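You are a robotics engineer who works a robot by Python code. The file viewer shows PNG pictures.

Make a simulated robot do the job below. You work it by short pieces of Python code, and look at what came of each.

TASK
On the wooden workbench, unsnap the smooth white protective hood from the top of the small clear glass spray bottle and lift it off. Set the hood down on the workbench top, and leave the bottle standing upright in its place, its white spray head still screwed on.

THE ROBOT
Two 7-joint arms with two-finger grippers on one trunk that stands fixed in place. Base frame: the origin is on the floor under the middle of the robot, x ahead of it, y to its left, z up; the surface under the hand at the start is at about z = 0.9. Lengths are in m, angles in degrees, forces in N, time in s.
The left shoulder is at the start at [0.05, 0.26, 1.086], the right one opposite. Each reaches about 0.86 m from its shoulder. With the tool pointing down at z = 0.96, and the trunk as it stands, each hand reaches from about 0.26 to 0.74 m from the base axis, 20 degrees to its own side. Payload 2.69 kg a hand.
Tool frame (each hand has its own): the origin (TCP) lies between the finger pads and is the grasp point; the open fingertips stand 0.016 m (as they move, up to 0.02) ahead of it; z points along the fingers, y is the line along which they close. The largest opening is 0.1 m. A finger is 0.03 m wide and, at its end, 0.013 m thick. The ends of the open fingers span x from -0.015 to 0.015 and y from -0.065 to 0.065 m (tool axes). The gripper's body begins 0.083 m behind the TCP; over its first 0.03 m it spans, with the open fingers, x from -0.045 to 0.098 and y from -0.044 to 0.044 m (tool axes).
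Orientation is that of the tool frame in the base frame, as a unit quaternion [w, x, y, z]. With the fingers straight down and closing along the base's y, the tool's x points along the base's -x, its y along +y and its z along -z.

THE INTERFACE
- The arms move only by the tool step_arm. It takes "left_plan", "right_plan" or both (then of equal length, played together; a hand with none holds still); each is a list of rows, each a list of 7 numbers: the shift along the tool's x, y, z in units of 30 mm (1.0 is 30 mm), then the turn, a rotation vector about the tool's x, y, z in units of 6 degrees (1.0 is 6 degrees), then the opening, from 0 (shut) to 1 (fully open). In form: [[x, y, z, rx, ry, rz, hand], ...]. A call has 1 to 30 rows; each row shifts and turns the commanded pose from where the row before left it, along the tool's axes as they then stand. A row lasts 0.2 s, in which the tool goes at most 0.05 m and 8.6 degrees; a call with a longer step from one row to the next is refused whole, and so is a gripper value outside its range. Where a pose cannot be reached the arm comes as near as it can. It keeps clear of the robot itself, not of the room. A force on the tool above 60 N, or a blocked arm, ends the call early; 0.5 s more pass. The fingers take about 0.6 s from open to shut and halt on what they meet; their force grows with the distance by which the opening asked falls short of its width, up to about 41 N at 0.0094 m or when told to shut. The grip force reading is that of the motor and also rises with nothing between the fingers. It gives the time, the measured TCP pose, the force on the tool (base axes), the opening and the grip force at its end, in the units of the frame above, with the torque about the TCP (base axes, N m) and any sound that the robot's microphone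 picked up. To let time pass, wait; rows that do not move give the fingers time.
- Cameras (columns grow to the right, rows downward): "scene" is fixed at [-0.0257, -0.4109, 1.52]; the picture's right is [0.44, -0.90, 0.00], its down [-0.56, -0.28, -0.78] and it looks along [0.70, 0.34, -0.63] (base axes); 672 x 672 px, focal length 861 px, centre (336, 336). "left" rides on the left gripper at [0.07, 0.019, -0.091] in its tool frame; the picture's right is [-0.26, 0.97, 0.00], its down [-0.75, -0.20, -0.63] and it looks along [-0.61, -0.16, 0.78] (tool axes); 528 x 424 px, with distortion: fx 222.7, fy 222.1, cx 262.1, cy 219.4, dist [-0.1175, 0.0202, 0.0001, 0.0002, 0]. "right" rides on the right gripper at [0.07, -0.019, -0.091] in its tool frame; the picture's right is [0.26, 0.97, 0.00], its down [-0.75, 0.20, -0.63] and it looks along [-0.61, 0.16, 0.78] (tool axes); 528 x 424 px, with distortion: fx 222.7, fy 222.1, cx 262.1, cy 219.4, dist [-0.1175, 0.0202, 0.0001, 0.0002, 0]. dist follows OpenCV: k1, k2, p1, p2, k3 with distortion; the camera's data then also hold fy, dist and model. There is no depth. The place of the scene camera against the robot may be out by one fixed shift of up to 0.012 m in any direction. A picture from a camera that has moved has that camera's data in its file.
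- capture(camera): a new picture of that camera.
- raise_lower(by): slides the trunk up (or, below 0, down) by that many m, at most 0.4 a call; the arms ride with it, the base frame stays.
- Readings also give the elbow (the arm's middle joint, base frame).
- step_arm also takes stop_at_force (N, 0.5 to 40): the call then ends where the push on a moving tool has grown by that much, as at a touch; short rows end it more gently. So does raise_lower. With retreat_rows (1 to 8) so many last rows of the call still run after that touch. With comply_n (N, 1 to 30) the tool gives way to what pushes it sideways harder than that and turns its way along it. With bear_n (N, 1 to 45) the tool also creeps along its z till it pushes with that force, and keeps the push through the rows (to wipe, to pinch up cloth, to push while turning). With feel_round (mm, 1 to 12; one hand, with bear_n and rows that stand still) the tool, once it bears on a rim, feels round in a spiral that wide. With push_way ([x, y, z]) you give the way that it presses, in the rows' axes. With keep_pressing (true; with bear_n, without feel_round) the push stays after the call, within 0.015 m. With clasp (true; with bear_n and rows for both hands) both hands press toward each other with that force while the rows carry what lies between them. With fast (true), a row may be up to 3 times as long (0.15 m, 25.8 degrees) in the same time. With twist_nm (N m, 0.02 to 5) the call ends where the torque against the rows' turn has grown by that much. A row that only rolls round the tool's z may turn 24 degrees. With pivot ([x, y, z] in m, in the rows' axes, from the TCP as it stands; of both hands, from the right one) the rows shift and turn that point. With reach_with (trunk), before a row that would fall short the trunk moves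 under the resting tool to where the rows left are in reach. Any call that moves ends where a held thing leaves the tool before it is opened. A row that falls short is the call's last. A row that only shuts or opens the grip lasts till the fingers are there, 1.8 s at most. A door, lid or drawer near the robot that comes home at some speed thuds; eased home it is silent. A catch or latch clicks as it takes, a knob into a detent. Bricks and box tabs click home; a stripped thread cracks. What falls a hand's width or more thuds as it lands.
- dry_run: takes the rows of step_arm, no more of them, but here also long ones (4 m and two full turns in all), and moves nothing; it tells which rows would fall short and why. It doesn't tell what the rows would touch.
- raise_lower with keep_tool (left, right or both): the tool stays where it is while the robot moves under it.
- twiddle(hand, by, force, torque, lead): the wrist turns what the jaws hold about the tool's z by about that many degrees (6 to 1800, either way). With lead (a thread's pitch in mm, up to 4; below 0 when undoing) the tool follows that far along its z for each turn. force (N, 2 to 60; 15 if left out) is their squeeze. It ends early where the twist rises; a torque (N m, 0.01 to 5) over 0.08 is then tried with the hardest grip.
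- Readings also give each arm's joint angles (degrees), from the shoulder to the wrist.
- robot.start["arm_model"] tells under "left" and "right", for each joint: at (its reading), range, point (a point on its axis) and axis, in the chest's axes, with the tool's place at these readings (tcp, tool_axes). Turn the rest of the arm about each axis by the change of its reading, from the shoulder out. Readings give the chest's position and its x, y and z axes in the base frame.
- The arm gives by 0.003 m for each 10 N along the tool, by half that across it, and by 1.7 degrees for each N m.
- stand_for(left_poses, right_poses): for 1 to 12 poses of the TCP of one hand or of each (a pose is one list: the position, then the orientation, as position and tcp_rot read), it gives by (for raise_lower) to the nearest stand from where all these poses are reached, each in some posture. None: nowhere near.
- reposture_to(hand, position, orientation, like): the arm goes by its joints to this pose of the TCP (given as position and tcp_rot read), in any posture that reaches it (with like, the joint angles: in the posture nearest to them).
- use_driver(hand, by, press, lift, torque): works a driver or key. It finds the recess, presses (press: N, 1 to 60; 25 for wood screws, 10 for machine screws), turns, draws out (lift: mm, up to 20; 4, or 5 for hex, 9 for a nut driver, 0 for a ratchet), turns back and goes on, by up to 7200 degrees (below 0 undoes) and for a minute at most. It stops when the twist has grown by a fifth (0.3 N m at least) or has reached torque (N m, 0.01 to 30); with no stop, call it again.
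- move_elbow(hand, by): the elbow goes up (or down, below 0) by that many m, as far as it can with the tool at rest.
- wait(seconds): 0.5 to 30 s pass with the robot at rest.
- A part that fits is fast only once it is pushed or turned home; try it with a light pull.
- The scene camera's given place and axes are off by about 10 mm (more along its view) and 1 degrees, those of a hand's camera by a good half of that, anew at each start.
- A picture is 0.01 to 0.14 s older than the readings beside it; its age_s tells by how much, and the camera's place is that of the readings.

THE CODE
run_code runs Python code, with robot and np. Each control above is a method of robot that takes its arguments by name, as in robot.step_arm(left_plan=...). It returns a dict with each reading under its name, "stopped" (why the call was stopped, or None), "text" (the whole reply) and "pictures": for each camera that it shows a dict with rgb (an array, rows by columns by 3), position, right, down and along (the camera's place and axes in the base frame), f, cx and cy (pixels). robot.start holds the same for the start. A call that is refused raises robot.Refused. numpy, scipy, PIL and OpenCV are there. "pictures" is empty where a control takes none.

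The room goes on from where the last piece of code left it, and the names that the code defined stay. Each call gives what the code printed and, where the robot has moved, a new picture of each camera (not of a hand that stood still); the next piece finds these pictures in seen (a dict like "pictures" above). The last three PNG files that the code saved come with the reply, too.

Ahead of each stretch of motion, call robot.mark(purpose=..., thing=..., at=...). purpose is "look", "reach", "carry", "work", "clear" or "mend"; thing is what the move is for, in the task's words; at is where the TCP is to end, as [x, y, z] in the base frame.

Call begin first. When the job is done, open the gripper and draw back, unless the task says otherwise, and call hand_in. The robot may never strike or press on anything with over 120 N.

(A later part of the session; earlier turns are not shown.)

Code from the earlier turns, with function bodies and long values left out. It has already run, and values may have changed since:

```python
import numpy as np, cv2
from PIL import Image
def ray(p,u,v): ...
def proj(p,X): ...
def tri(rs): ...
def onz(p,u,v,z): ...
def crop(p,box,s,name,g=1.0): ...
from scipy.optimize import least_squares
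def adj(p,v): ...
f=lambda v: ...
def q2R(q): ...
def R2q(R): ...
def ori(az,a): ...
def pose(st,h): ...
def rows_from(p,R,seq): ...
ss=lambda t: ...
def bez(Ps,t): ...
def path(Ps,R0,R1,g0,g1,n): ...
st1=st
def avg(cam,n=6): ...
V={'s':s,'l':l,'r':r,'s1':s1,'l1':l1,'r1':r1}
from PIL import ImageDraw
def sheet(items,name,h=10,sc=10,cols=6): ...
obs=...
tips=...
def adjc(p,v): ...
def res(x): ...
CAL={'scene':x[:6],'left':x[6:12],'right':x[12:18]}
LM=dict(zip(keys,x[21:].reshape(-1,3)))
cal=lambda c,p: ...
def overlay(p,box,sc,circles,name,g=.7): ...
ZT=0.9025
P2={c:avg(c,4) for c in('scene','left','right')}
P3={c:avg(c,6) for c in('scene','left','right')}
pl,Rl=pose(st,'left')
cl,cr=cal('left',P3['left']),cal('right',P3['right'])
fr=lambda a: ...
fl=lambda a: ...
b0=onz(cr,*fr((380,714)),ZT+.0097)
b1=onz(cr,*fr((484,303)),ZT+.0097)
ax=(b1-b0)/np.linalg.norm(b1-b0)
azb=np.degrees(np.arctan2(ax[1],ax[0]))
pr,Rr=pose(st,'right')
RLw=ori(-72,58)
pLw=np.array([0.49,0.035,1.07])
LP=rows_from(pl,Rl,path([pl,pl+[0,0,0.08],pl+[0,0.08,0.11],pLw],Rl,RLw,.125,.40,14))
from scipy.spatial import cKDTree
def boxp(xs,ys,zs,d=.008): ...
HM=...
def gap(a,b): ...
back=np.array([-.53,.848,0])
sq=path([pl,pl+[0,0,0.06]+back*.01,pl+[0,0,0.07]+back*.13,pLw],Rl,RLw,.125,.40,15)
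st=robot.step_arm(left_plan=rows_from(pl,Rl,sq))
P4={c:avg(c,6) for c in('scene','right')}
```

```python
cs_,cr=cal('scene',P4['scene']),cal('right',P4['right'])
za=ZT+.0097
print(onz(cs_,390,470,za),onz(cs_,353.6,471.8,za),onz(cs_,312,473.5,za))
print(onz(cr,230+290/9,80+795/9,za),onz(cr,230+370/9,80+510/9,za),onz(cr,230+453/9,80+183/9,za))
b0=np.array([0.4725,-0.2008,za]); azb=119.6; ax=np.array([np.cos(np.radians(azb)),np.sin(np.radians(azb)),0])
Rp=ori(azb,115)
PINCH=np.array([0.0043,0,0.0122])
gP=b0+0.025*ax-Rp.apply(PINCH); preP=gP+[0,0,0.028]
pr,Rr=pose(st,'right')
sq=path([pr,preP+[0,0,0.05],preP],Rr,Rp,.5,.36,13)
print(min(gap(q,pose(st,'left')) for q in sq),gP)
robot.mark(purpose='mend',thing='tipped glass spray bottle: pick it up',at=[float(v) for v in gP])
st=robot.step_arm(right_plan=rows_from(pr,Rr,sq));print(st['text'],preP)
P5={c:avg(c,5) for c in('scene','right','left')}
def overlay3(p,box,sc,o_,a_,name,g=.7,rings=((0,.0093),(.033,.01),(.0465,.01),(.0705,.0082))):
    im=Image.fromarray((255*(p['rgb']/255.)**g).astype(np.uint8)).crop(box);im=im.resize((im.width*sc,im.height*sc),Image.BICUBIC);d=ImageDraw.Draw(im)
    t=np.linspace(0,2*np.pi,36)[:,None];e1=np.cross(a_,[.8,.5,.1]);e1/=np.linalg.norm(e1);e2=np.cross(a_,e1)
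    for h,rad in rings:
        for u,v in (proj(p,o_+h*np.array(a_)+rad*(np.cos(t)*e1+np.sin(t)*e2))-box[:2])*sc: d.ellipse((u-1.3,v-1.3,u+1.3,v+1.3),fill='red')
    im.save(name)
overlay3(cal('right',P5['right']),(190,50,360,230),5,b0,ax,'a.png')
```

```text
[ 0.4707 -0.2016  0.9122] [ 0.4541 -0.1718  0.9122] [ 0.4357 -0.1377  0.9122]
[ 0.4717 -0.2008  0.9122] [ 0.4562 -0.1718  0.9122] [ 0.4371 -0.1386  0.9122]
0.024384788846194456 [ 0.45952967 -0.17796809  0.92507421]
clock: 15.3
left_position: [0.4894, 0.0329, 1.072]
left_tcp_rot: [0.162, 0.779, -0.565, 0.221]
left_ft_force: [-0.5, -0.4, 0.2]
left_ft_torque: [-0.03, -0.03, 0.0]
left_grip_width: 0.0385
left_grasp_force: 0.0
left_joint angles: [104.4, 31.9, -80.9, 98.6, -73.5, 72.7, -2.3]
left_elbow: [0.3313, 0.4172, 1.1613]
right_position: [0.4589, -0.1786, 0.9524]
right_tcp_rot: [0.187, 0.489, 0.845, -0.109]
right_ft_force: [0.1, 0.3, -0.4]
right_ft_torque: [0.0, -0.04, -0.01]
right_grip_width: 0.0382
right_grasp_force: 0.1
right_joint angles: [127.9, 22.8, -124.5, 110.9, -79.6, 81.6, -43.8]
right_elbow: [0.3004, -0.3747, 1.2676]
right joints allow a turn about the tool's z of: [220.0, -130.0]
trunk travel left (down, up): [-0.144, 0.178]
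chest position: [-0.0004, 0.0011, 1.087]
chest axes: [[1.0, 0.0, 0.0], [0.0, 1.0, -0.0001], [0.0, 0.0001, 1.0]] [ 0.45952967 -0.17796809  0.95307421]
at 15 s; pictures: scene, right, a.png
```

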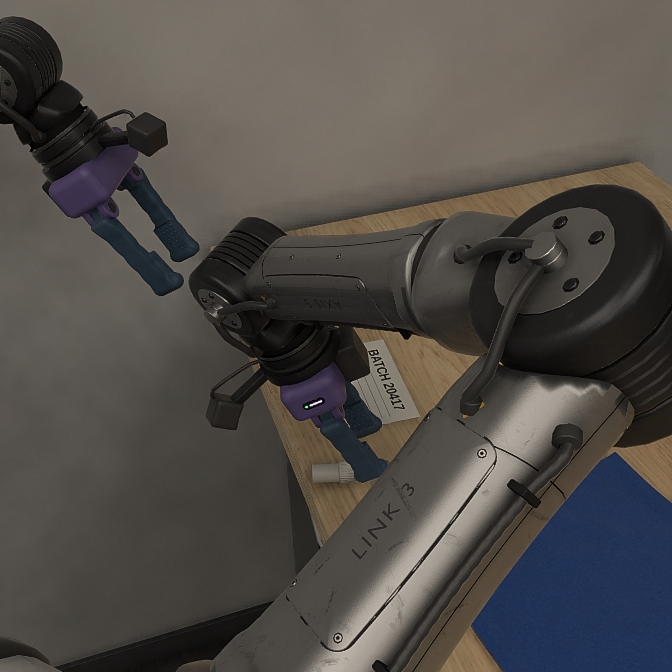

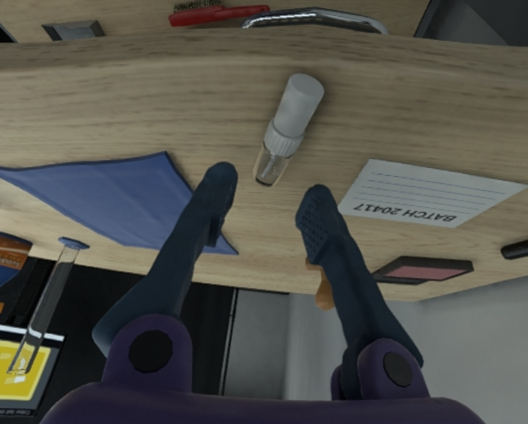

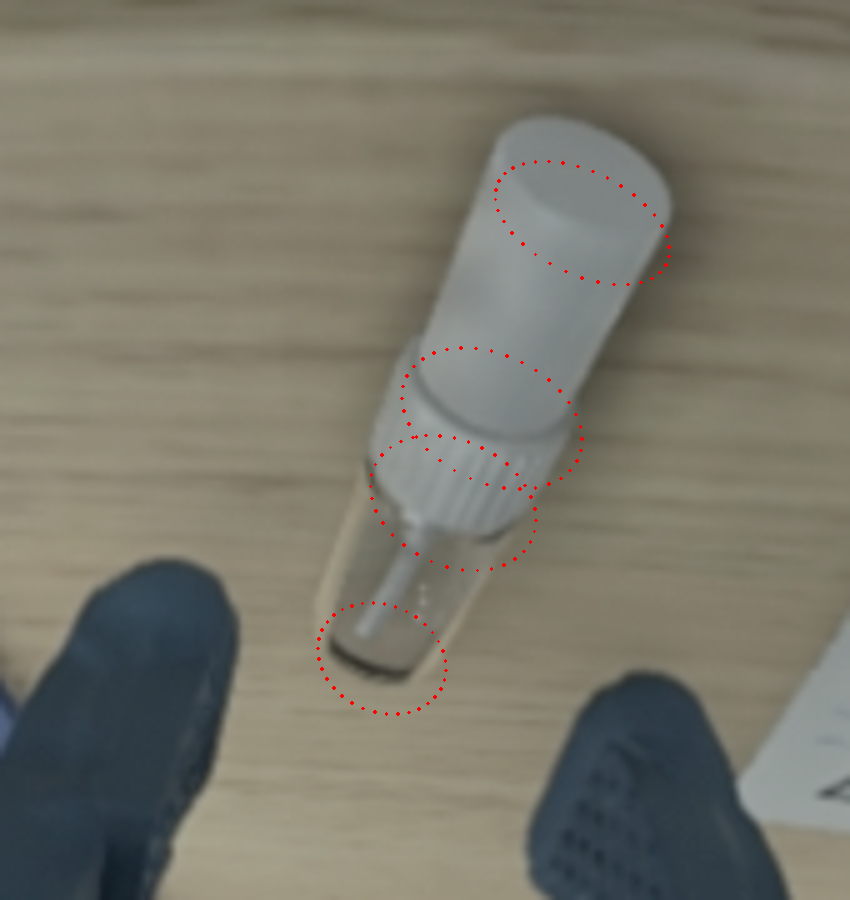

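```python
st5=st
V.update({'r5':P5['right'],'l3':P3['left'],'l5':P5['left'],'r4':P4['right'],'s4':P4['scene']})
new={'cA':{'l3':(21,348),'l5':(197,119)},'cB':{'r5':(457,228),'l3':(43,253),'l5':(166,76)},'cC':{'l3':(162.5,205),'l5':(242,13)},'cD':{'r5':(369,159),'l5':(276,56)},'k1':{'r5':(166,152),'l3':(391,206)},'k2':{'r5':(239,254),'l3':(244,60)},
'ltop':{'r5':(190+586/5,50+178/5),'r4':(230+453/9,80+183/9),'s4':(312,473.5),'l5':(333.5,56)}}
sheet([(f'{k} {c} {np.round(uv,1)}',V[c],uv) for k,o_ in new.items() for c,uv in o_.items()],'a.png',h=12,sc=9)
```

```text
at 15 s; pictures: a.png
```

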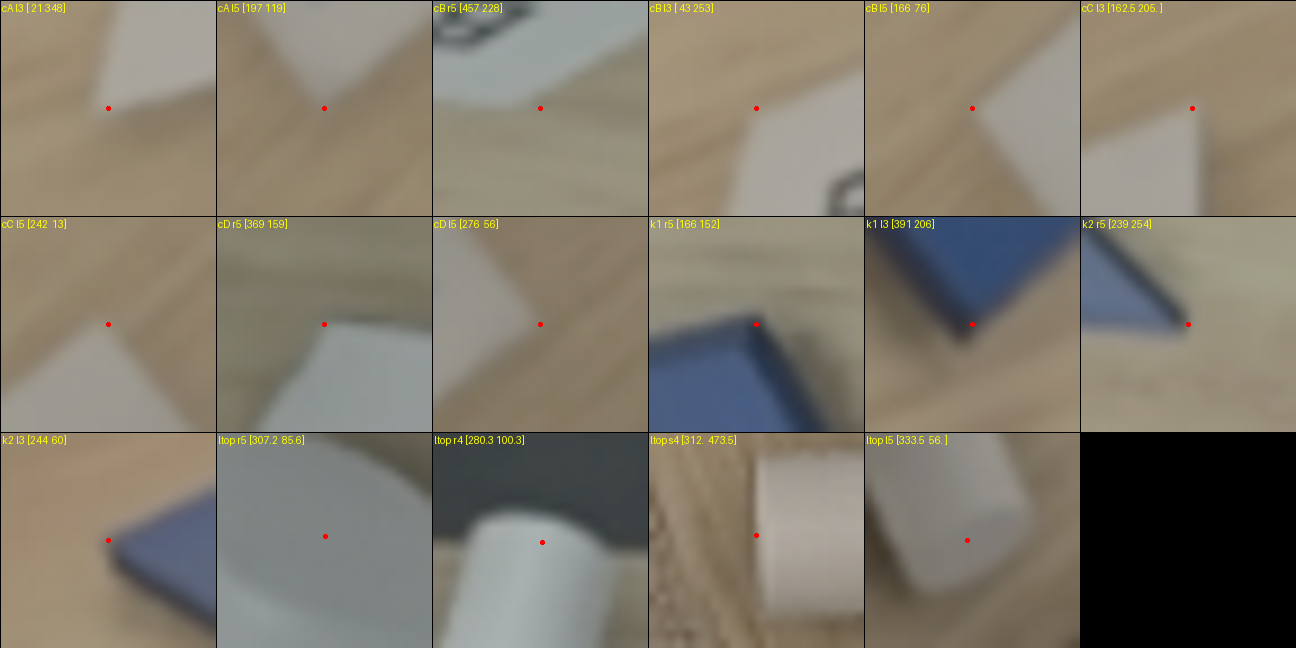

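```python
new={'cA':{'l3':(19.2,349),'l5':(197,119)},'cB':{'r5':(455,228),'l3':(42.8,253.7),'l5':(166.3,76)},'cC':{'l3':(163,204.3),'l5':(241.2,12.5)},'cD':{'r5':(369.2,158.5),'l5':(275.7,56)},'k1':{'r5':(165.5,153.7),'l3':(391,205.7)},'k2':{'r5':(238.5,255),'l3':(244,60)},
'ltop':{'r5':(307.2,85.6),'r4':(280,100.5),'s4':(312.2,473.3),'l5':(334,57)}}
for k,o_ in new.items(): obs.setdefault(k,{}).update(o_)
def BA():
    global CAL,LM,W_,tipg
    keys=list(obs); hv=[c for c in V if c[0]!='s']
    X0=np.array([LM[k] if k in LM else tri([ray(V[c],*uv) for c,uv in obs[k].items() if c[0]!='s'])[0] for k in keys]); nk=len(keys)*3
    def cams(x):
        C={'s':x[:6],'l':x[6:12],'r':x[12:18]}; E=dict(zip(hv,x[21+nk:].reshape(-1,6)))
        return {c:adjc(V[c],C[c[0]]+E.get(c,0)) for c in V}
    def res(x):
        W=cams(x); a,cc,zt=x[18:21]; X=x[21:21+nk].reshape(-1,3); e=[]
        for k,Xk in zip(keys,X):
            for c,uv in obs[k].items(): e+=list((proj(W[c],Xk)[0]-uv)/0.6)
        for h,sx,sy,c,uv in tips:
            p,R=pose(st1,h); e+=list((proj(W[c],p+R.apply([sx*a,sy*(st1[h+'_grip_width']/2+cc),zt]))[0]-uv)/1.5)
        e+=list(x[:3]/.012)+list(x[3:6]/.017)+list(x[6:9]/.005)+list(x[9:12]/.01)+list(x[12:15]/.005)+list(x[15:18]/.01)+[(a-.0085)/.001,(cc-.0065)/.002,(zt-.013)/.001]
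        e+=list((X[[0,1,2,3,7],2]-X[:4,2].mean())/.0004)
        e+=list((x[21+nk:].reshape(-1,6)/([.0007]*3+[.003]*3)).ravel())
        return np.array(e)
    o=least_squares(res,np.r_[CAL['scene'],CAL['left'],CAL['right'],.0085,.0065,.013,X0.ravel(),np.zeros(6*len(hv))],x_scale=.01,loss='soft_l1',max_nfev=25)
    x=o.x; CAL={'scene':x[:6],'left':x[6:12],'right':x[12:18]}; LM=dict(zip(keys,x[21:21+nk].reshape(-1,3))); W_=cams(x); tipg=x[18:21]
    print(x[:18].reshape(3,6).round(4),tipg.round(4),'rms',o.fun.std(),abs(o.fun).max())
    for k in LM: print(k,LM[k].round(4))
    for c,e in zip(hv,x[21+nk:].reshape(-1,6)): print(c,e.round(4))
np.set_printoptions(suppress=True)
BA()
overlay3(W_['r5'],(190,50,360,230),5,LM['ltop']-.0705*ax,ax,'a.png')
```

```text
[[-0.0046  0.0021 -0.0024 -0.0087 -0.0152  0.0144]
 [ 0.0064  0.0062  0.002   0.0024 -0.0061 -0.0066]
 [-0.0015  0.0016  0.0004 -0.0041 -0.0067  0.0024]] [0.009  0.0081 0.0121] rms 0.46930087063408377 2.2170538931431643
cA [ 0.6024 -0.0565  0.903 ]
cB [ 0.6531 -0.1136  0.9029]
cC [ 0.557  -0.1976  0.9029]
cD [ 0.5068 -0.1404  0.9028]
k1 [ 0.4117 -0.2437  0.9045]
k2 [ 0.5881 -0.3846  0.9059]
k3 [ 0.4494 -0.5592  0.9068]
co [0.7303 0.166  0.9028]
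top [ 0.4771 -0.2088  0.9726]
ltop [ 0.4369 -0.1376  0.911 ]
l [-0.0002  0.0002  0.0001 -0.002  -0.0027 -0.    ]
r [-0.0003  0.0003 -0.     -0.002  -0.0002 -0.0007]
l1 [ 0.0001 -0.0001  0.0005  0.0001  0.0007 -0.0004]
r1 [-0.0002 -0.0007 -0.0002  0.0012 -0.0001  0.0001]
r5 [ 0.0003  0.0004  0.0003 -0.0003 -0.0008  0.0005]
l3 [ 0.0001 -0.     -0.0002  0.001  -0.0004  0.0006]
l5 [ 0.0001  0.     -0.0003  0.0009  0.0013 -0.0007]
r4 [ 0.0001 -0.0001 -0.0001  0.0005  0.0006  0.0003]
at 15 s; pictures: a.png
```

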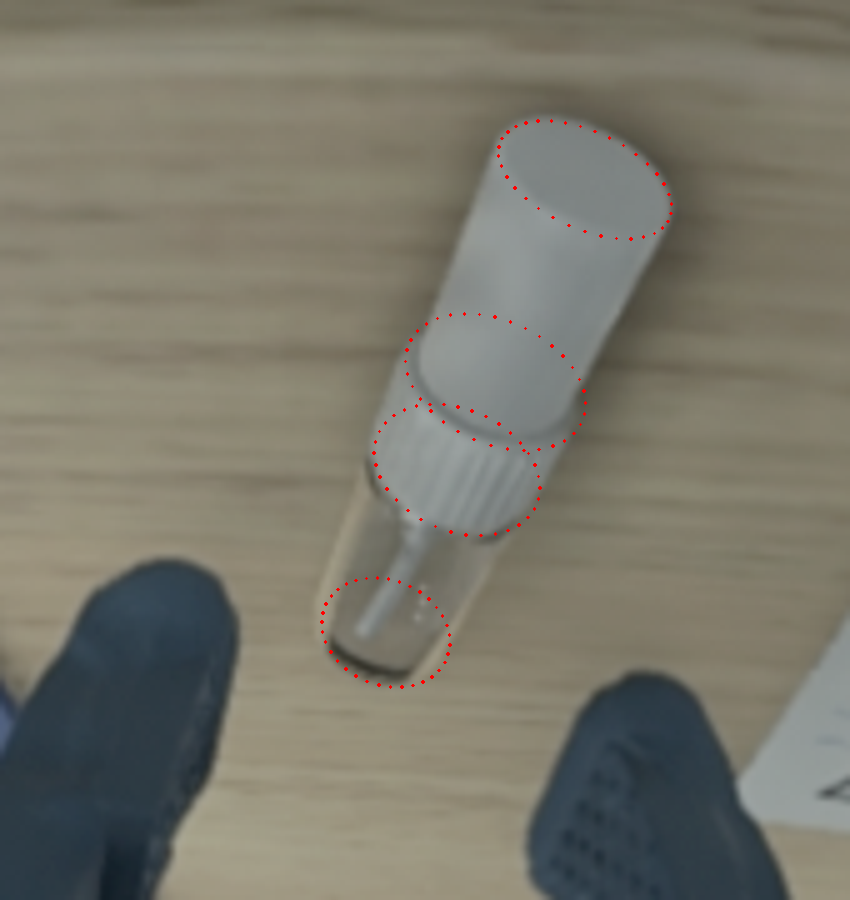

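```python
b0=np.array([0.4714,-0.1992,0.911])
gP=b0+0.0245*ax-Rp.apply(PINCH)
pr,Rr=pose(st,'right')
dz=[.023,.018,.013,.008,.004,.002,.001,0,-.001,-.002,-.003]
sq=[(np.r_[pr[:2]+(gP-pr)[:2]*min(1,(i+1)/3),gP[2]+d],Rp,.31) for i,d in enumerate(dz)]
robot.mark(purpose='mend',thing='tipped glass spray bottle: pick it up',at=[float(v) for v in gP])
st=robot.step_arm(right_plan=rows_from(pr,Rr,sq),stop_at_force=3);print(st['text'],gP)
P6={c:avg(c,4) for c in('right',)}
overlay3(cal('right',P6['right']),(190,80,360,280),5,b0,ax,'a.png')
p,R=pose(st,'right');print(R.inv().apply(b0+.0245*ax-p),R.inv().apply(ax))
```

```text
clock: 17.9
left_position: [0.4893, 0.0328, 1.0722]
left_tcp_rot: [0.162, 0.779, -0.565, 0.221]
left_ft_force: [0.5, -0.2, 0.3]
left_ft_torque: [-0.03, -0.01, 0.04]
left_grip_width: 0.0385
left_grasp_force: 0.0
left_joint angles: [104.4, 31.9, -80.9, 98.6, -73.5, 72.7, -2.3]
left_elbow: [0.3313, 0.4172, 1.1613]
right_position: [0.4606, -0.1781, 0.9218]
right_tcp_rot: [0.187, 0.493, 0.842, -0.11]
right_ft_force: [0.1, 0.2, 2.8]
right_ft_torque: [-0.02, -0.01, -0.05]
right_grip_width: 0.0309
right_grasp_force: 0.0
right_joint angles: [124.6, 21.8, -126.0, 111.1, -82.7, 79.4, -40.7]
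right_elbow: [0.3142, -0.3676, 1.2528]
right joints allow a turn about the tool's z of: [220.0, -130.0]
trunk travel left (down, up): [-0.144, 0.178]
chest position: [-0.0006, 0.001, 1.0871]
chest axes: [[1.0, 0.0, 0.0002], [0.0, 1.0, 0.0], [-0.0002, 0.0, 1.0]] [ 0.45867664 -0.17680284  0.92387421]
[ 0.0053138  -0.00102677  0.00943846] [ 0.90576456 -0.00540699 -0.42374676]
at 18 s; pictures: scene, right, a.png
```

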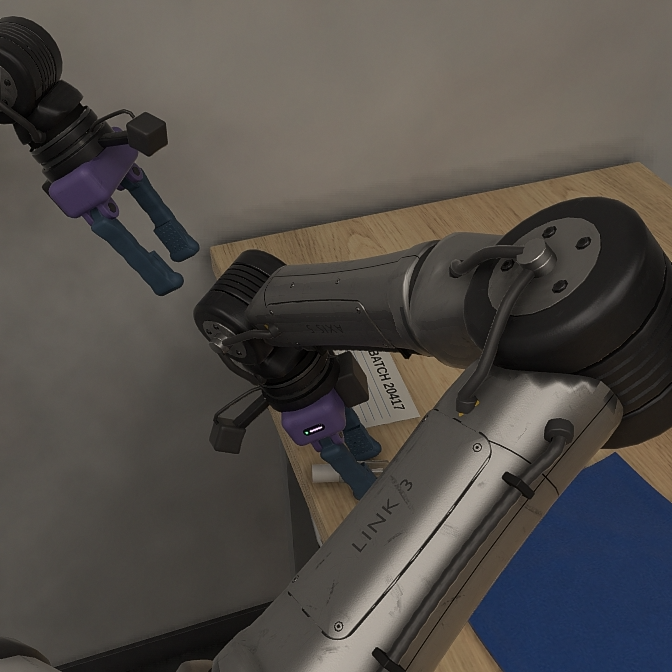

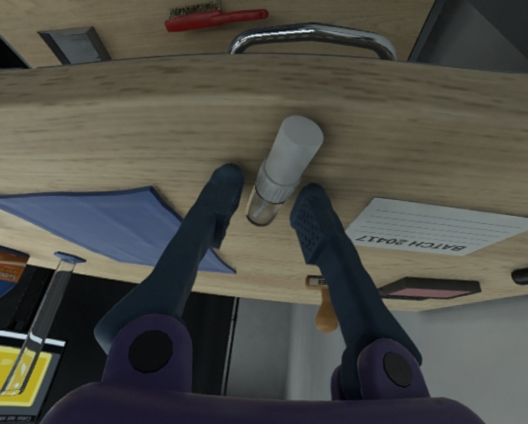

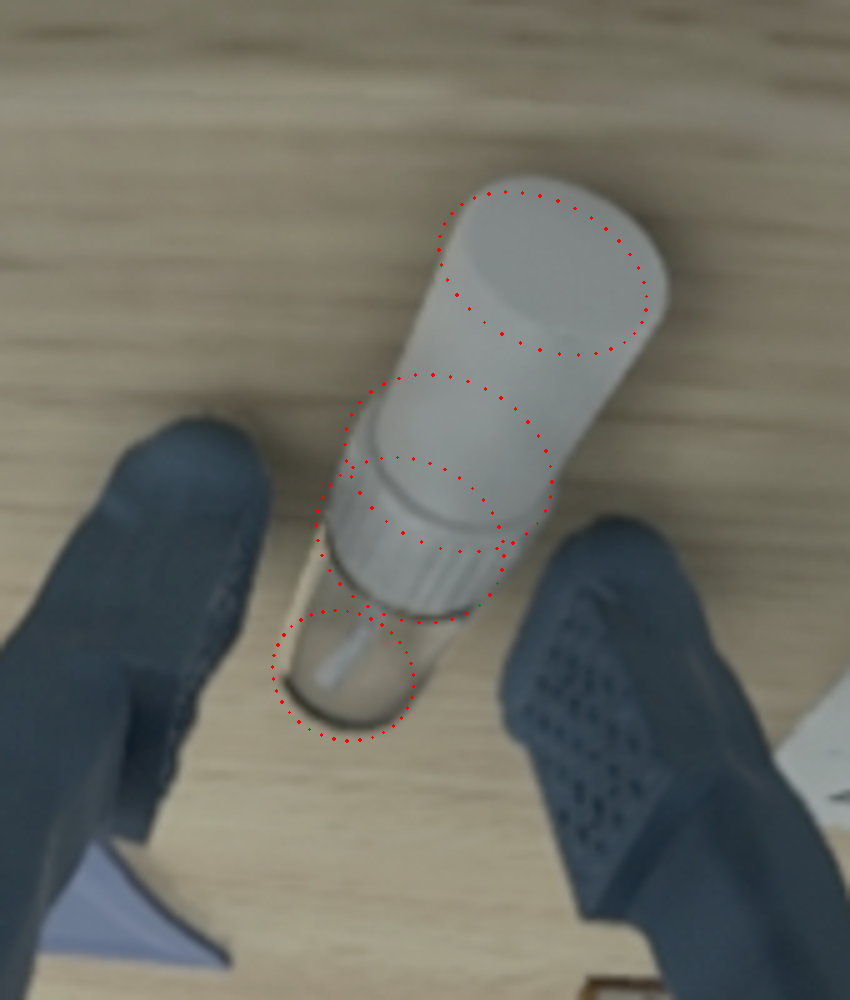

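```python
st6=st
st=robot.step_arm(right_plan=[[0]*6+[g] for g in(.25,.21,.17,.11)]);print(st['text'])
P7={c:avg(c,4) for c in('right',)}
overlay3(cal('right',P7['right']),(190,80,360,280),5,b0,ax,'a.png')
```

```text
clock: 20.3
left_position: [0.4894, 0.0328, 1.0721]
left_tcp_rot: [0.162, 0.779, -0.565, 0.221]
left_ft_force: [0.0, -0.3, -0.4]
left_mean force: [-0.12, 0.06, -0.09]
left_ft_torque: [0.01, -0.01, 0.02]
left_grip_width: 0.0385
left_grasp_force: 0.1
left_joint angles: [104.5, 31.9, -80.9, 98.6, -73.5, 72.7, -2.3]
left_elbow: [0.3302, 0.4184, 1.1596]
right_position: [0.46, -0.1779, 0.9217]
right_tcp_rot: [0.187, 0.493, 0.842, -0.11]
right_ft_force: [0.3, -0.3, -1.1]
right_mean force: [-0.07, -0.13, 1.47]
right_ft_torque: [0.0, 0.03, 0.01]
right_grip_width: 0.0189
right_grasp_force: 25.0
right_joint angles: [124.6, 21.7, -126.0, 111.2, -82.8, 79.3, -40.6]
right_elbow: [0.3142, -0.3676, 1.2528]
right joints allow a turn about the tool's z of: [220.0, -130.0]
trunk travel left (down, up): [-0.144, 0.178]
chest position: [-0.0004, 0.001, 1.087]
chest axes: [[1.0, 0.0, 0.0], [0.0, 1.0, 0.0], [0.0, 0.0, 1.0]]
at 20 s; pictures: scene, right, a.png
```

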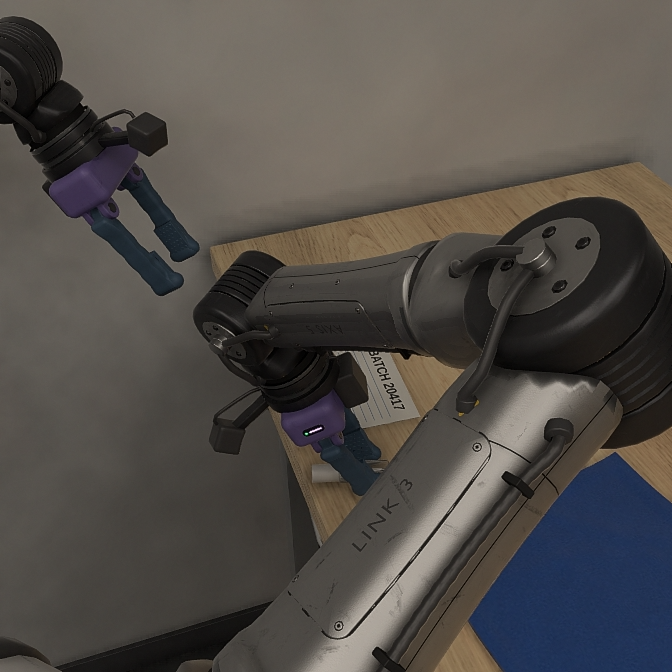

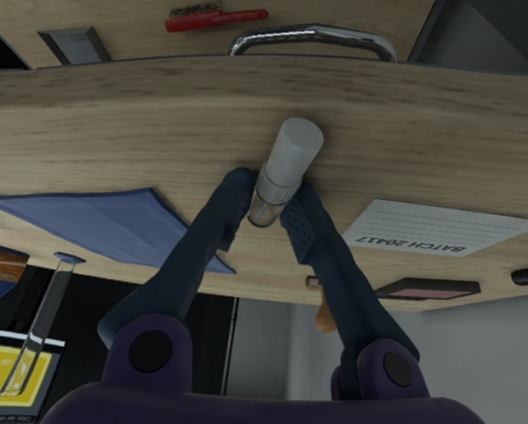

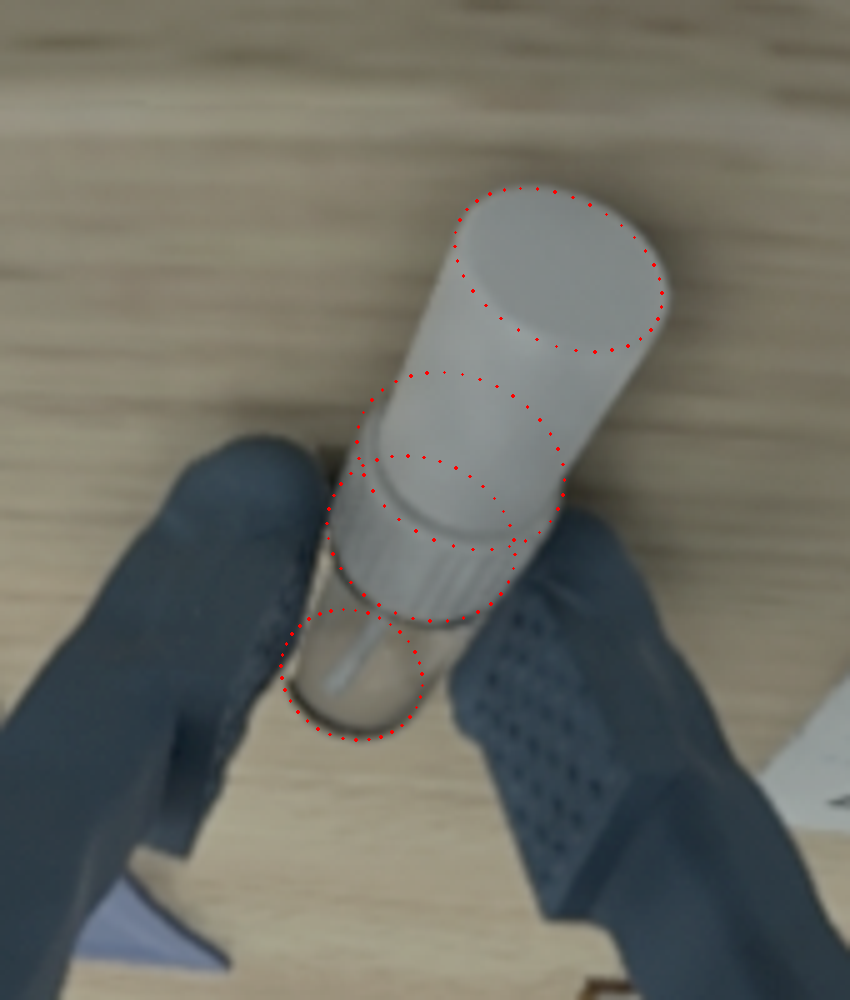

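```python
GR=.11
pr,Rr=pose(st,'right')
bt=Rr.inv().apply(b0-pr); at_=Rr.inv().apply(ax); print(bt,at_)
sq=path([pr,pr+[0,0,.022]],Rr,ori(azb,112),GR,GR,4)
robot.mark(purpose='mend',thing='glass spray bottle: stand it upright in its place',at=[0.480,-0.219,0.926])
st=robot.step_arm(right_plan=rows_from(pr,Rr,sq));print(st['text'])
P8={c:avg(c,4) for c in('right',)}
p,R=pose(st,'right')
overlay3(cal('right',P8['right']),(190,80,360,280),5,p+R.apply(bt),R.apply(at_),'a.png')
```

```text
[-0.01734384 -0.00046894  0.01992765] [ 0.90576456 -0.00540699 -0.42374676]
clock: 21.7
left_position: [0.4895, 0.0328, 1.072]
left_tcp_rot: [0.162, 0.778, -0.565, 0.22]
left_ft_force: [1.1, -0.2, 0.6]
left_ft_torque: [0.05, -0.01, -0.02]
left_grip_width: 0.0385
left_grasp_force: 0.1
left_joint angles: [104.4, 31.9, -80.9, 98.6, -73.5, 72.7, -2.3]
left_elbow: [0.3302, 0.4184, 1.1596]
right_position: [0.4593, -0.1771, 0.9424]
right_tcp_rot: [0.166, 0.492, 0.849, -0.095]
right_ft_force: [-0.7, 0.1, 0.2]
right_ft_torque: [0.0, 0.0, 0.0]
right_grip_width: 0.0188
right_grasp_force: 0.1
right_joint angles: [126.1, 24.5, -123.9, 110.7, -79.8, 80.2, -44.6]
right_elbow: [0.303, -0.3831, 1.2593]
right joints allow a turn about the tool's z of: [220.0, -120.0]
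trunk travel left (down, up): [-0.144, 0.178]
chest position: [-0.0004, 0.001, 1.087]
chest axes: [[1.0, 0.0, -0.0001], [0.0, 1.0, 0.0], [0.0001, 0.0, 1.0]]
at 22 s; pictures: scene, right, a.png
```

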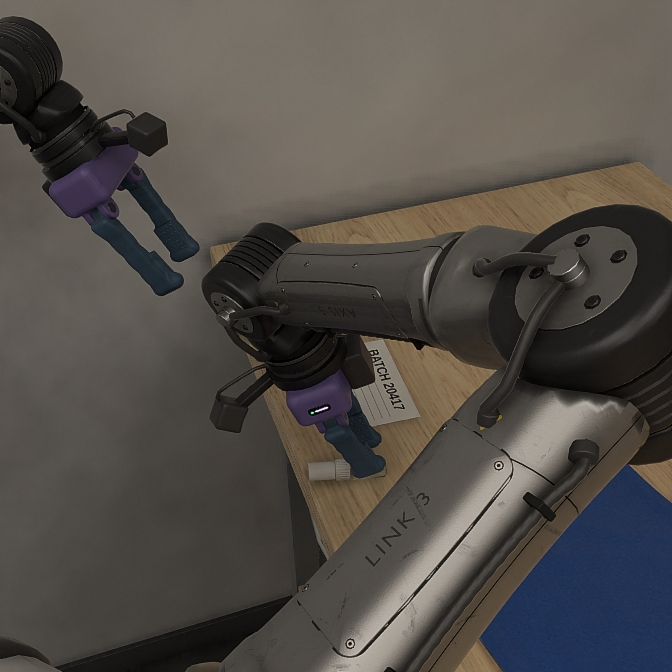

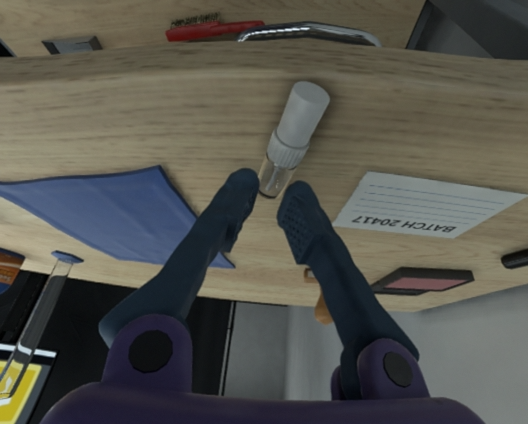

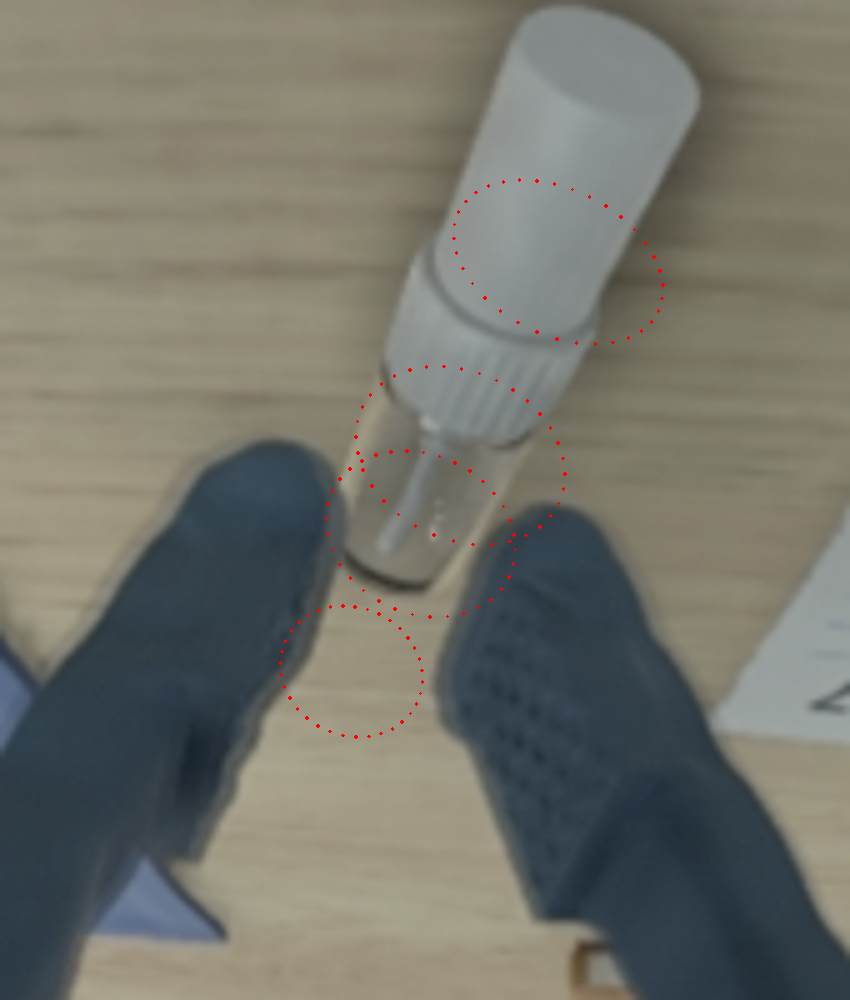

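```python
c_=robot.capture(camera='right');print(c_['text'],list(c_))
P9={c:avg(c,5) for c in('right','scene','left')}
overlay3(cal('right',P9['right']),(190,60,360,280),5,b0,ax,'a.png')
overlay3(cal('scene',P9['scene']),(290,410,410,510),8,b0,ax,'b.png')
overlay3(cal('left',P9['left']),(280,0,380,90),9,b0,ax,'c.png')
```

```text
taken ['stopped', 'text', 'taken', 'pictures']
at 22 s; pictures: a.png, b.png, c.png
```

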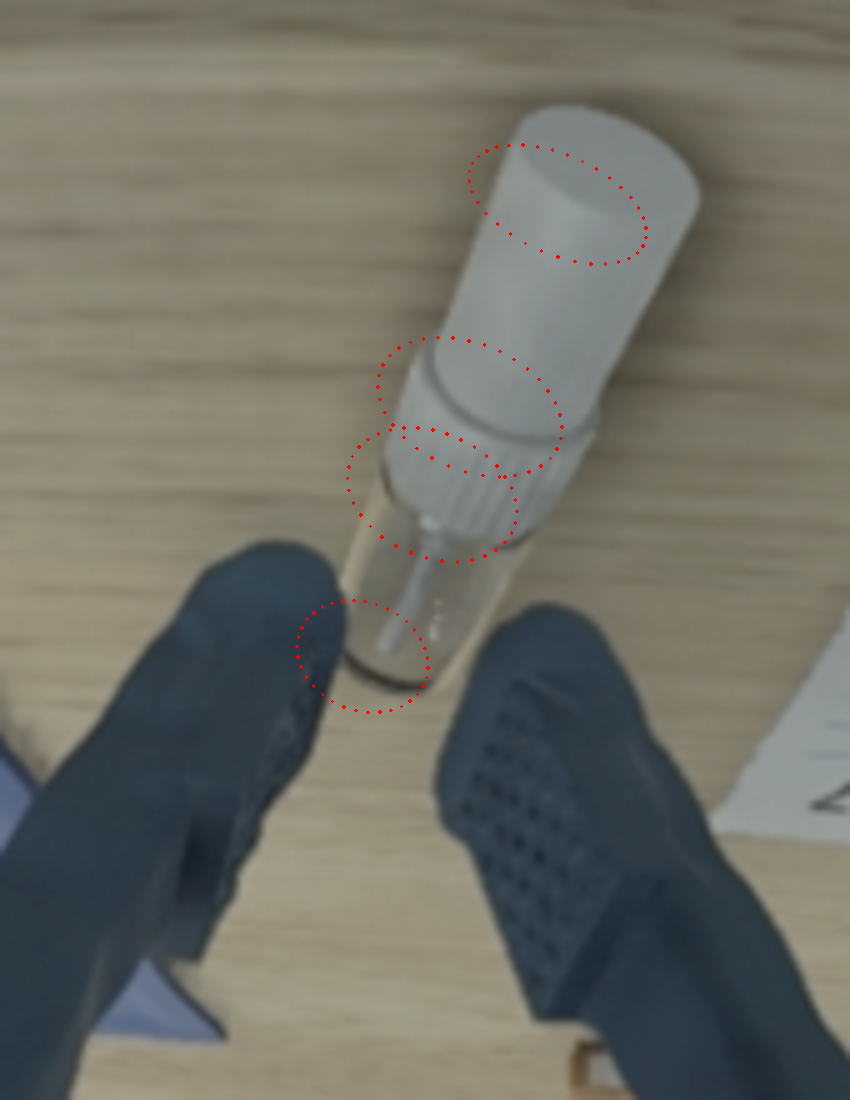

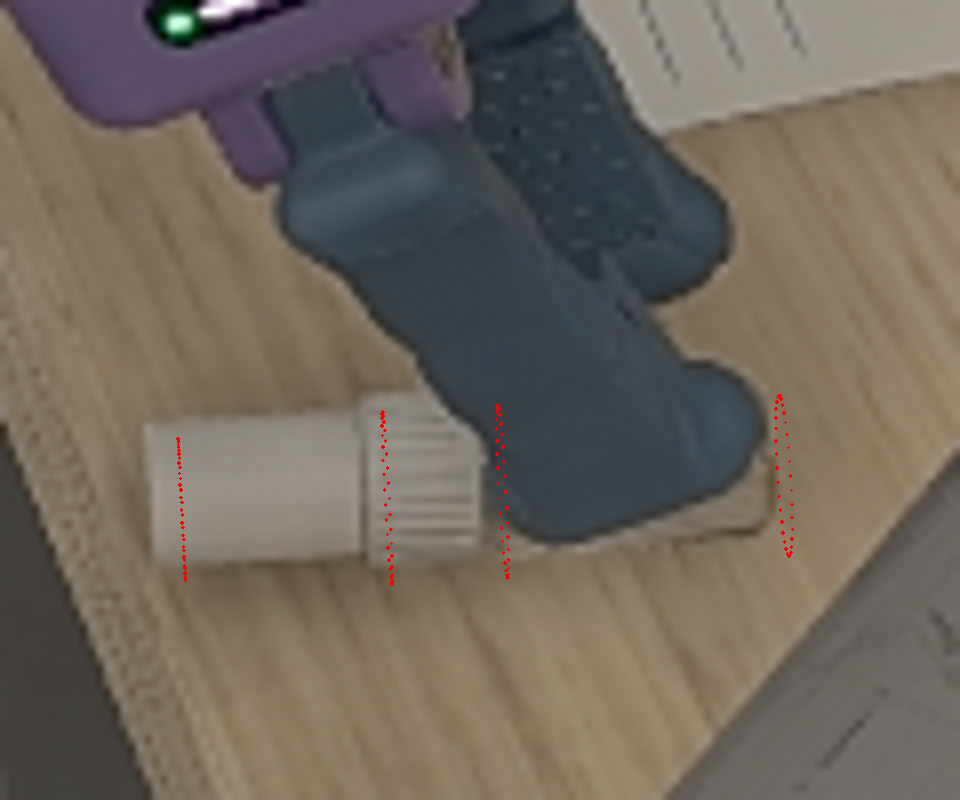

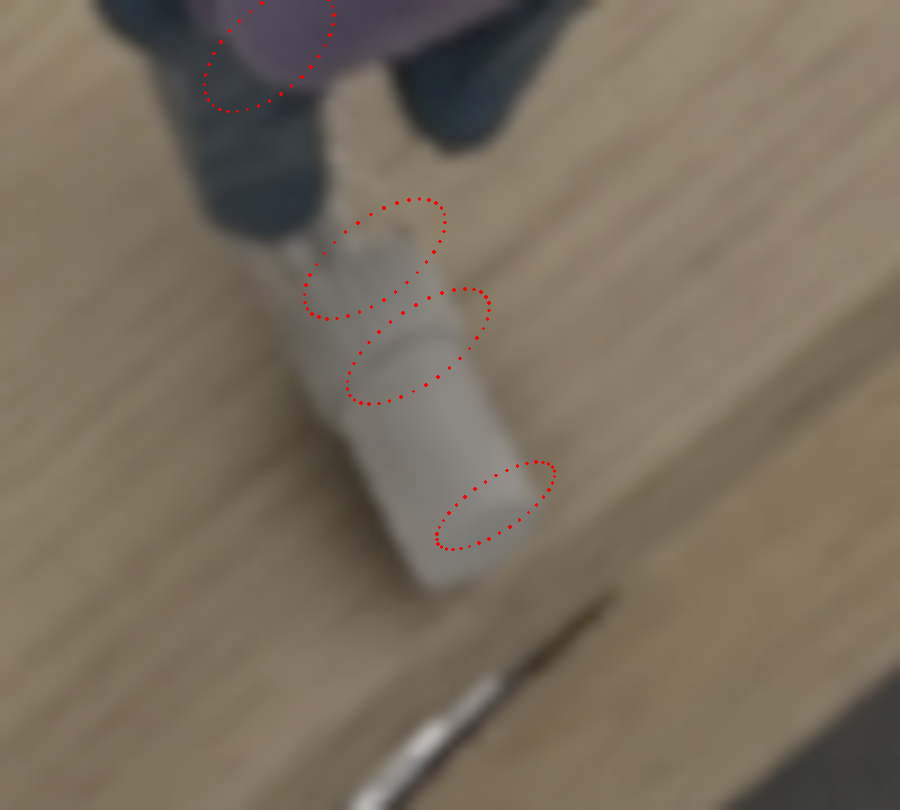

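```python
cr,cs_=cal('right',P9['right']),cal('scene',P9['scene'])
print(tri([ray(cr,311.4,92),ray(cs_,308.8,471.6)]),onz(cr,311.4,92,.9105),onz(cs_,308.8,471.6,.9105))
t_=onz(cr,311.4,92,.9105); bb=onz(cr,190+400/5,60+640/5,.910); print(bb,np.degrees(np.arctan2(*(t_-bb)[[1,0]])))
pr,Rr=pose(st,'right')
b0=t_-.0705*ax
gP=b0+0.0245*ax-Rp.apply(PINCH); gP[2]=.9222
print(gP,pr)
dz=[.019,.016,.011,.006,.003,.0015,.0005,0]
sq=[(np.r_[pr[:2]+(gP-pr)[:2]*min(1,(i+1)/2),gP[2]+d],Rp,.32) for i,d in enumerate(dz)]
robot.mark(purpose='mend',thing='tipped glass spray bottle: pick it up',at=[float(v) for v in gP])
st=robot.step_arm(right_plan=rows_from(pr,Rr,sq),stop_at_force=3);print(st['text'],gP)
P6={c:avg(c,4) for c in('right',)}
overlay3(cal('right',P6['right']),(190,80,360,280),5,b0,ax,'a.png')
p,R=pose(st,'right');print(R.inv().apply(b0+.0245*ax-p),R.inv().apply(ax))
```

```text
(array([ 0.4371, -0.133 ,  0.9103]), [0.0006, 0.0006]) [ 0.4364 -0.1326  0.9105] [ 0.4376 -0.1331  0.9105]
[ 0.4731 -0.1939  0.91  ] 120.90874379860624
[ 0.45849954 -0.17150223  0.9222    ] [ 0.4593 -0.1771  0.9424]
clock: 23.9
left_position: [0.4894, 0.0328, 1.0721]
left_tcp_rot: [0.162, 0.779, -0.565, 0.221]
left_ft_force: [-0.6, 0.6, 0.4]
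left_ft_torque: [0.0, 0.02, -0.01]
left_grip_width: 0.0385
left_grasp_force: 0.1
left_joint angles: [104.5, 31.9, -80.8, 98.6, -73.5, 72.8, -2.3]
left_elbow: [0.3302, 0.4184, 1.1596]
right_position: [0.4586, -0.1723, 0.9217]
right_tcp_rot: [0.185, 0.491, 0.844, -0.107]
right_ft_force: [1.0, 0.5, -0.5]
right_ft_torque: [-0.02, 0.02, 0.0]
right_grip_width: 0.0327
right_grasp_force: 0.0
right_joint angles: [124.8, 21.0, -125.8, 110.9, -82.1, 79.1, -40.6]
right_elbow: [0.3164, -0.3626, 1.2578]
right joints allow a turn about the tool's z of: [220.0, -130.0]
trunk travel left (down, up): [-0.144, 0.178]
chest position: [-0.0004, 0.001, 1.0868]
chest axes: [[1.0, 0.0, 0.0], [0.0, 1.0, 0.0], [0.0, 0.0, 1.0]] [ 0.45849954 -0.17150223  0.9222    ]
[0.00421017 0.00029457 0.0103917 ] [ 0.90856949  0.00061988 -0.41773328]
at 24 s; pictures: scene, right, a.png
```

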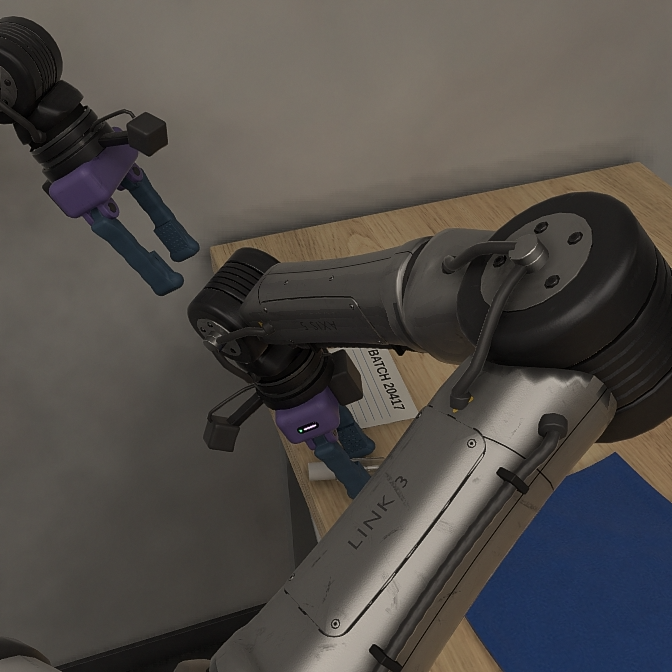

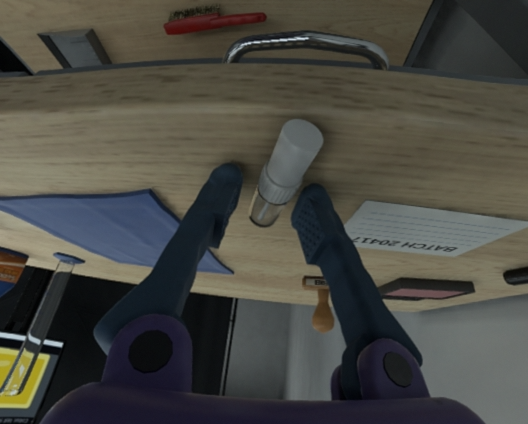

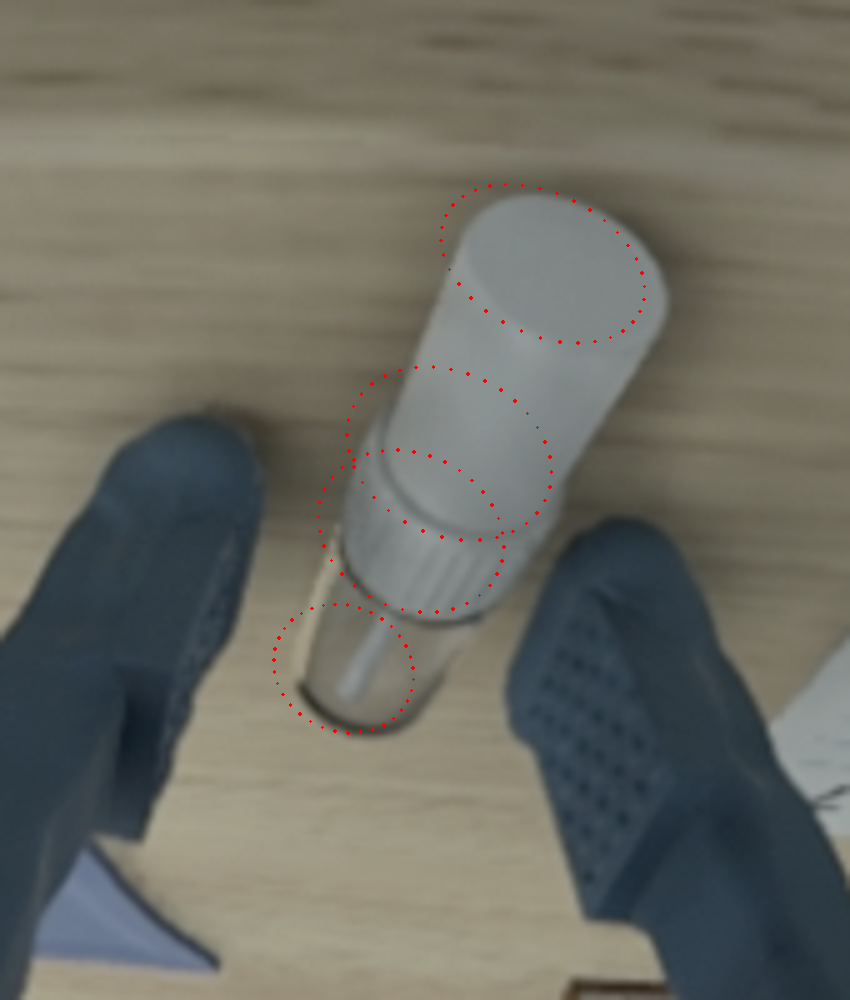

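```python
def short(st,hs=('left','right')):
    print('t',st['clock'],'stopped',st['stopped'],[l_ for l_ in st['text'].split('\n') if not l_.startswith(('left','right','clock','chest','trunk'))])
    for h in hs: print(h,st[h+'_position'],st[h+'_tcp_rot'],'F',st[h+'_ft_force'],st.get(h+'_mean force'),'w',st[h+'_grip_width'],'g',st[h+'_grasp_force'],st[h+'_joint angles'],st[h+'_elbow'])
st=robot.step_arm(right_plan=[[0,.03,0,0,0,0,.25],[0]*6+[.19],[0]*6+[0],[0]*6+[0]]);short(st,['right'])
P7={c:avg(c,4) for c in('right',)}
p,R=pose(st,'right')
overlay3(cal('right',P7['right']),(190,80,360,280),5,p+R.apply(bt),R.apply(at_),'a.png')
```

```text
t 25.3 stopped None []
right [0.461, -0.1709, 0.9225] [0.185, 0.491, 0.844, -0.107] F [0.2, -0.4, -0.2] [-0.02, 0.09, 0.17] w 0.019 g 40.8 [124.7, 20.9, -125.8, 110.7, -82.0, 79.1, -40.7] [0.3163, -0.362, 1.2542]
at 25 s; pictures: scene, right, a.png
```

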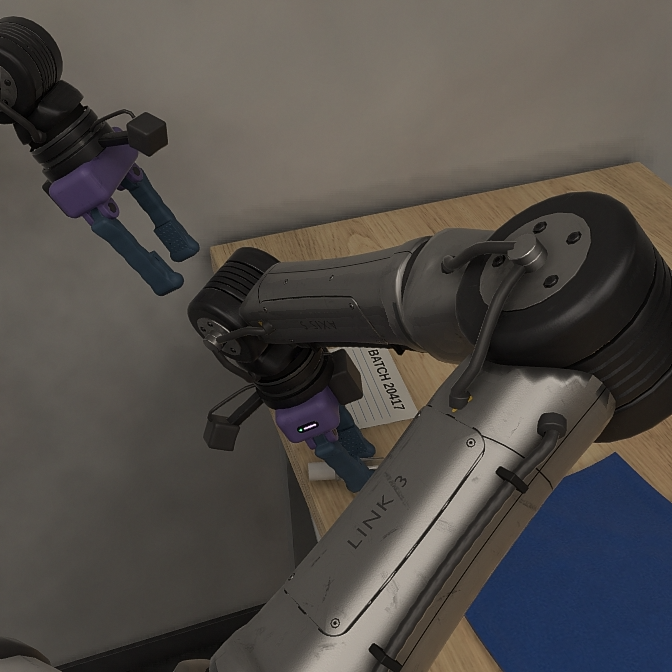

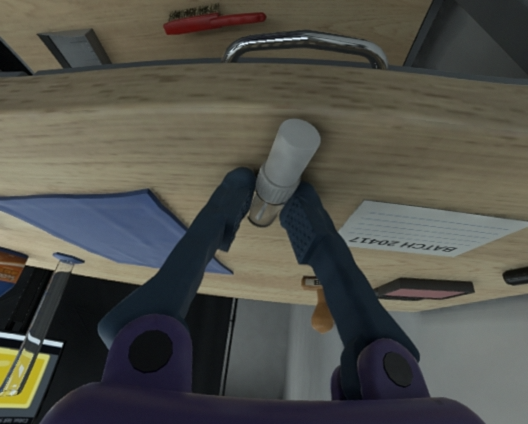

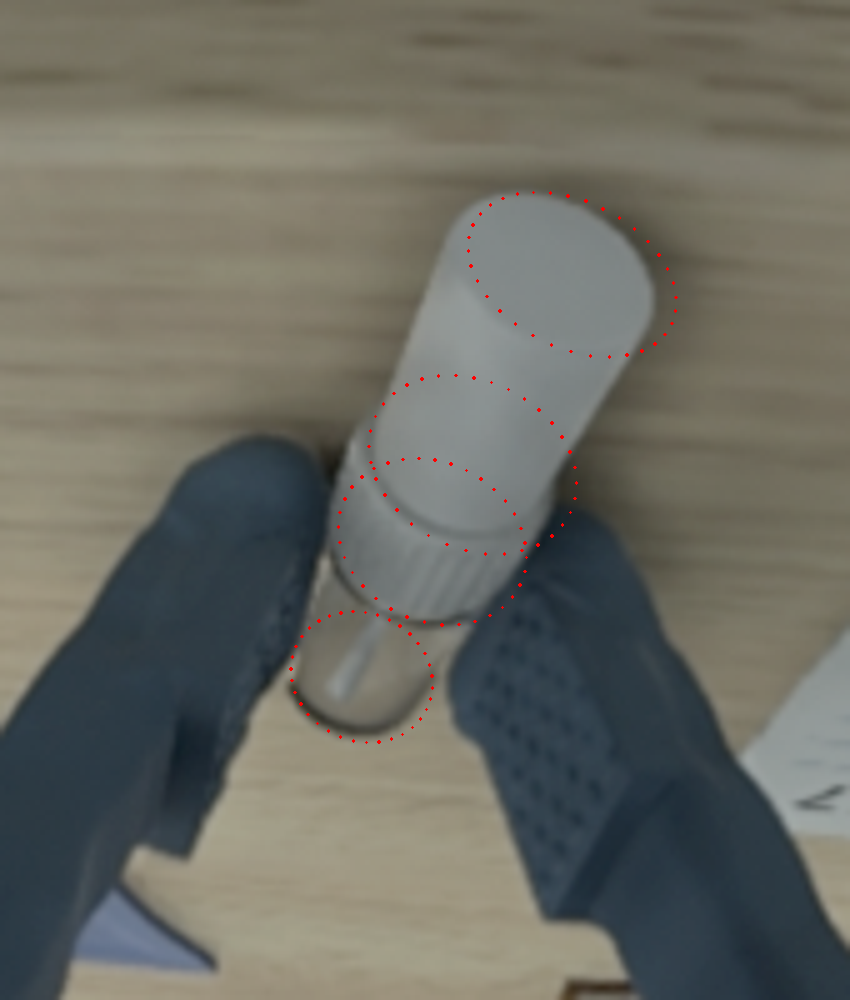

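```python
GR=0
pr,Rr=pose(st,'right')
sq=path([pr,pr+[0,0,.012],pr+[0,0,.018]-.008*ax],Rr,ori(azb,111),GR,GR,4)
robot.mark(purpose='mend',thing='glass spray bottle: stand it upright in its place',at=[0.480,-0.219,0.926])
st=robot.step_arm(right_plan=rows_from(pr,Rr,sq));short(st,['right'])
P8={c:avg(c,4) for c in('right',)}
p,R=pose(st,'right')
overlay3(cal('right',P8['right']),(190,80,360,280),5,p+R.apply(bt),R.apply(at_),'a.png')
```

```text
t 26.4 stopped None []
right [0.4632, -0.1777, 0.9414] [0.158, 0.493, 0.85, -0.094] F [-0.3, 0.6, -0.5] None w 0.019 g 41.0 [125.9, 24.5, -124.1, 109.7, -79.1, 79.9, -45.6] [0.3034, -0.383, 1.2564]
at 26 s; pictures: scene, right, a.png
```

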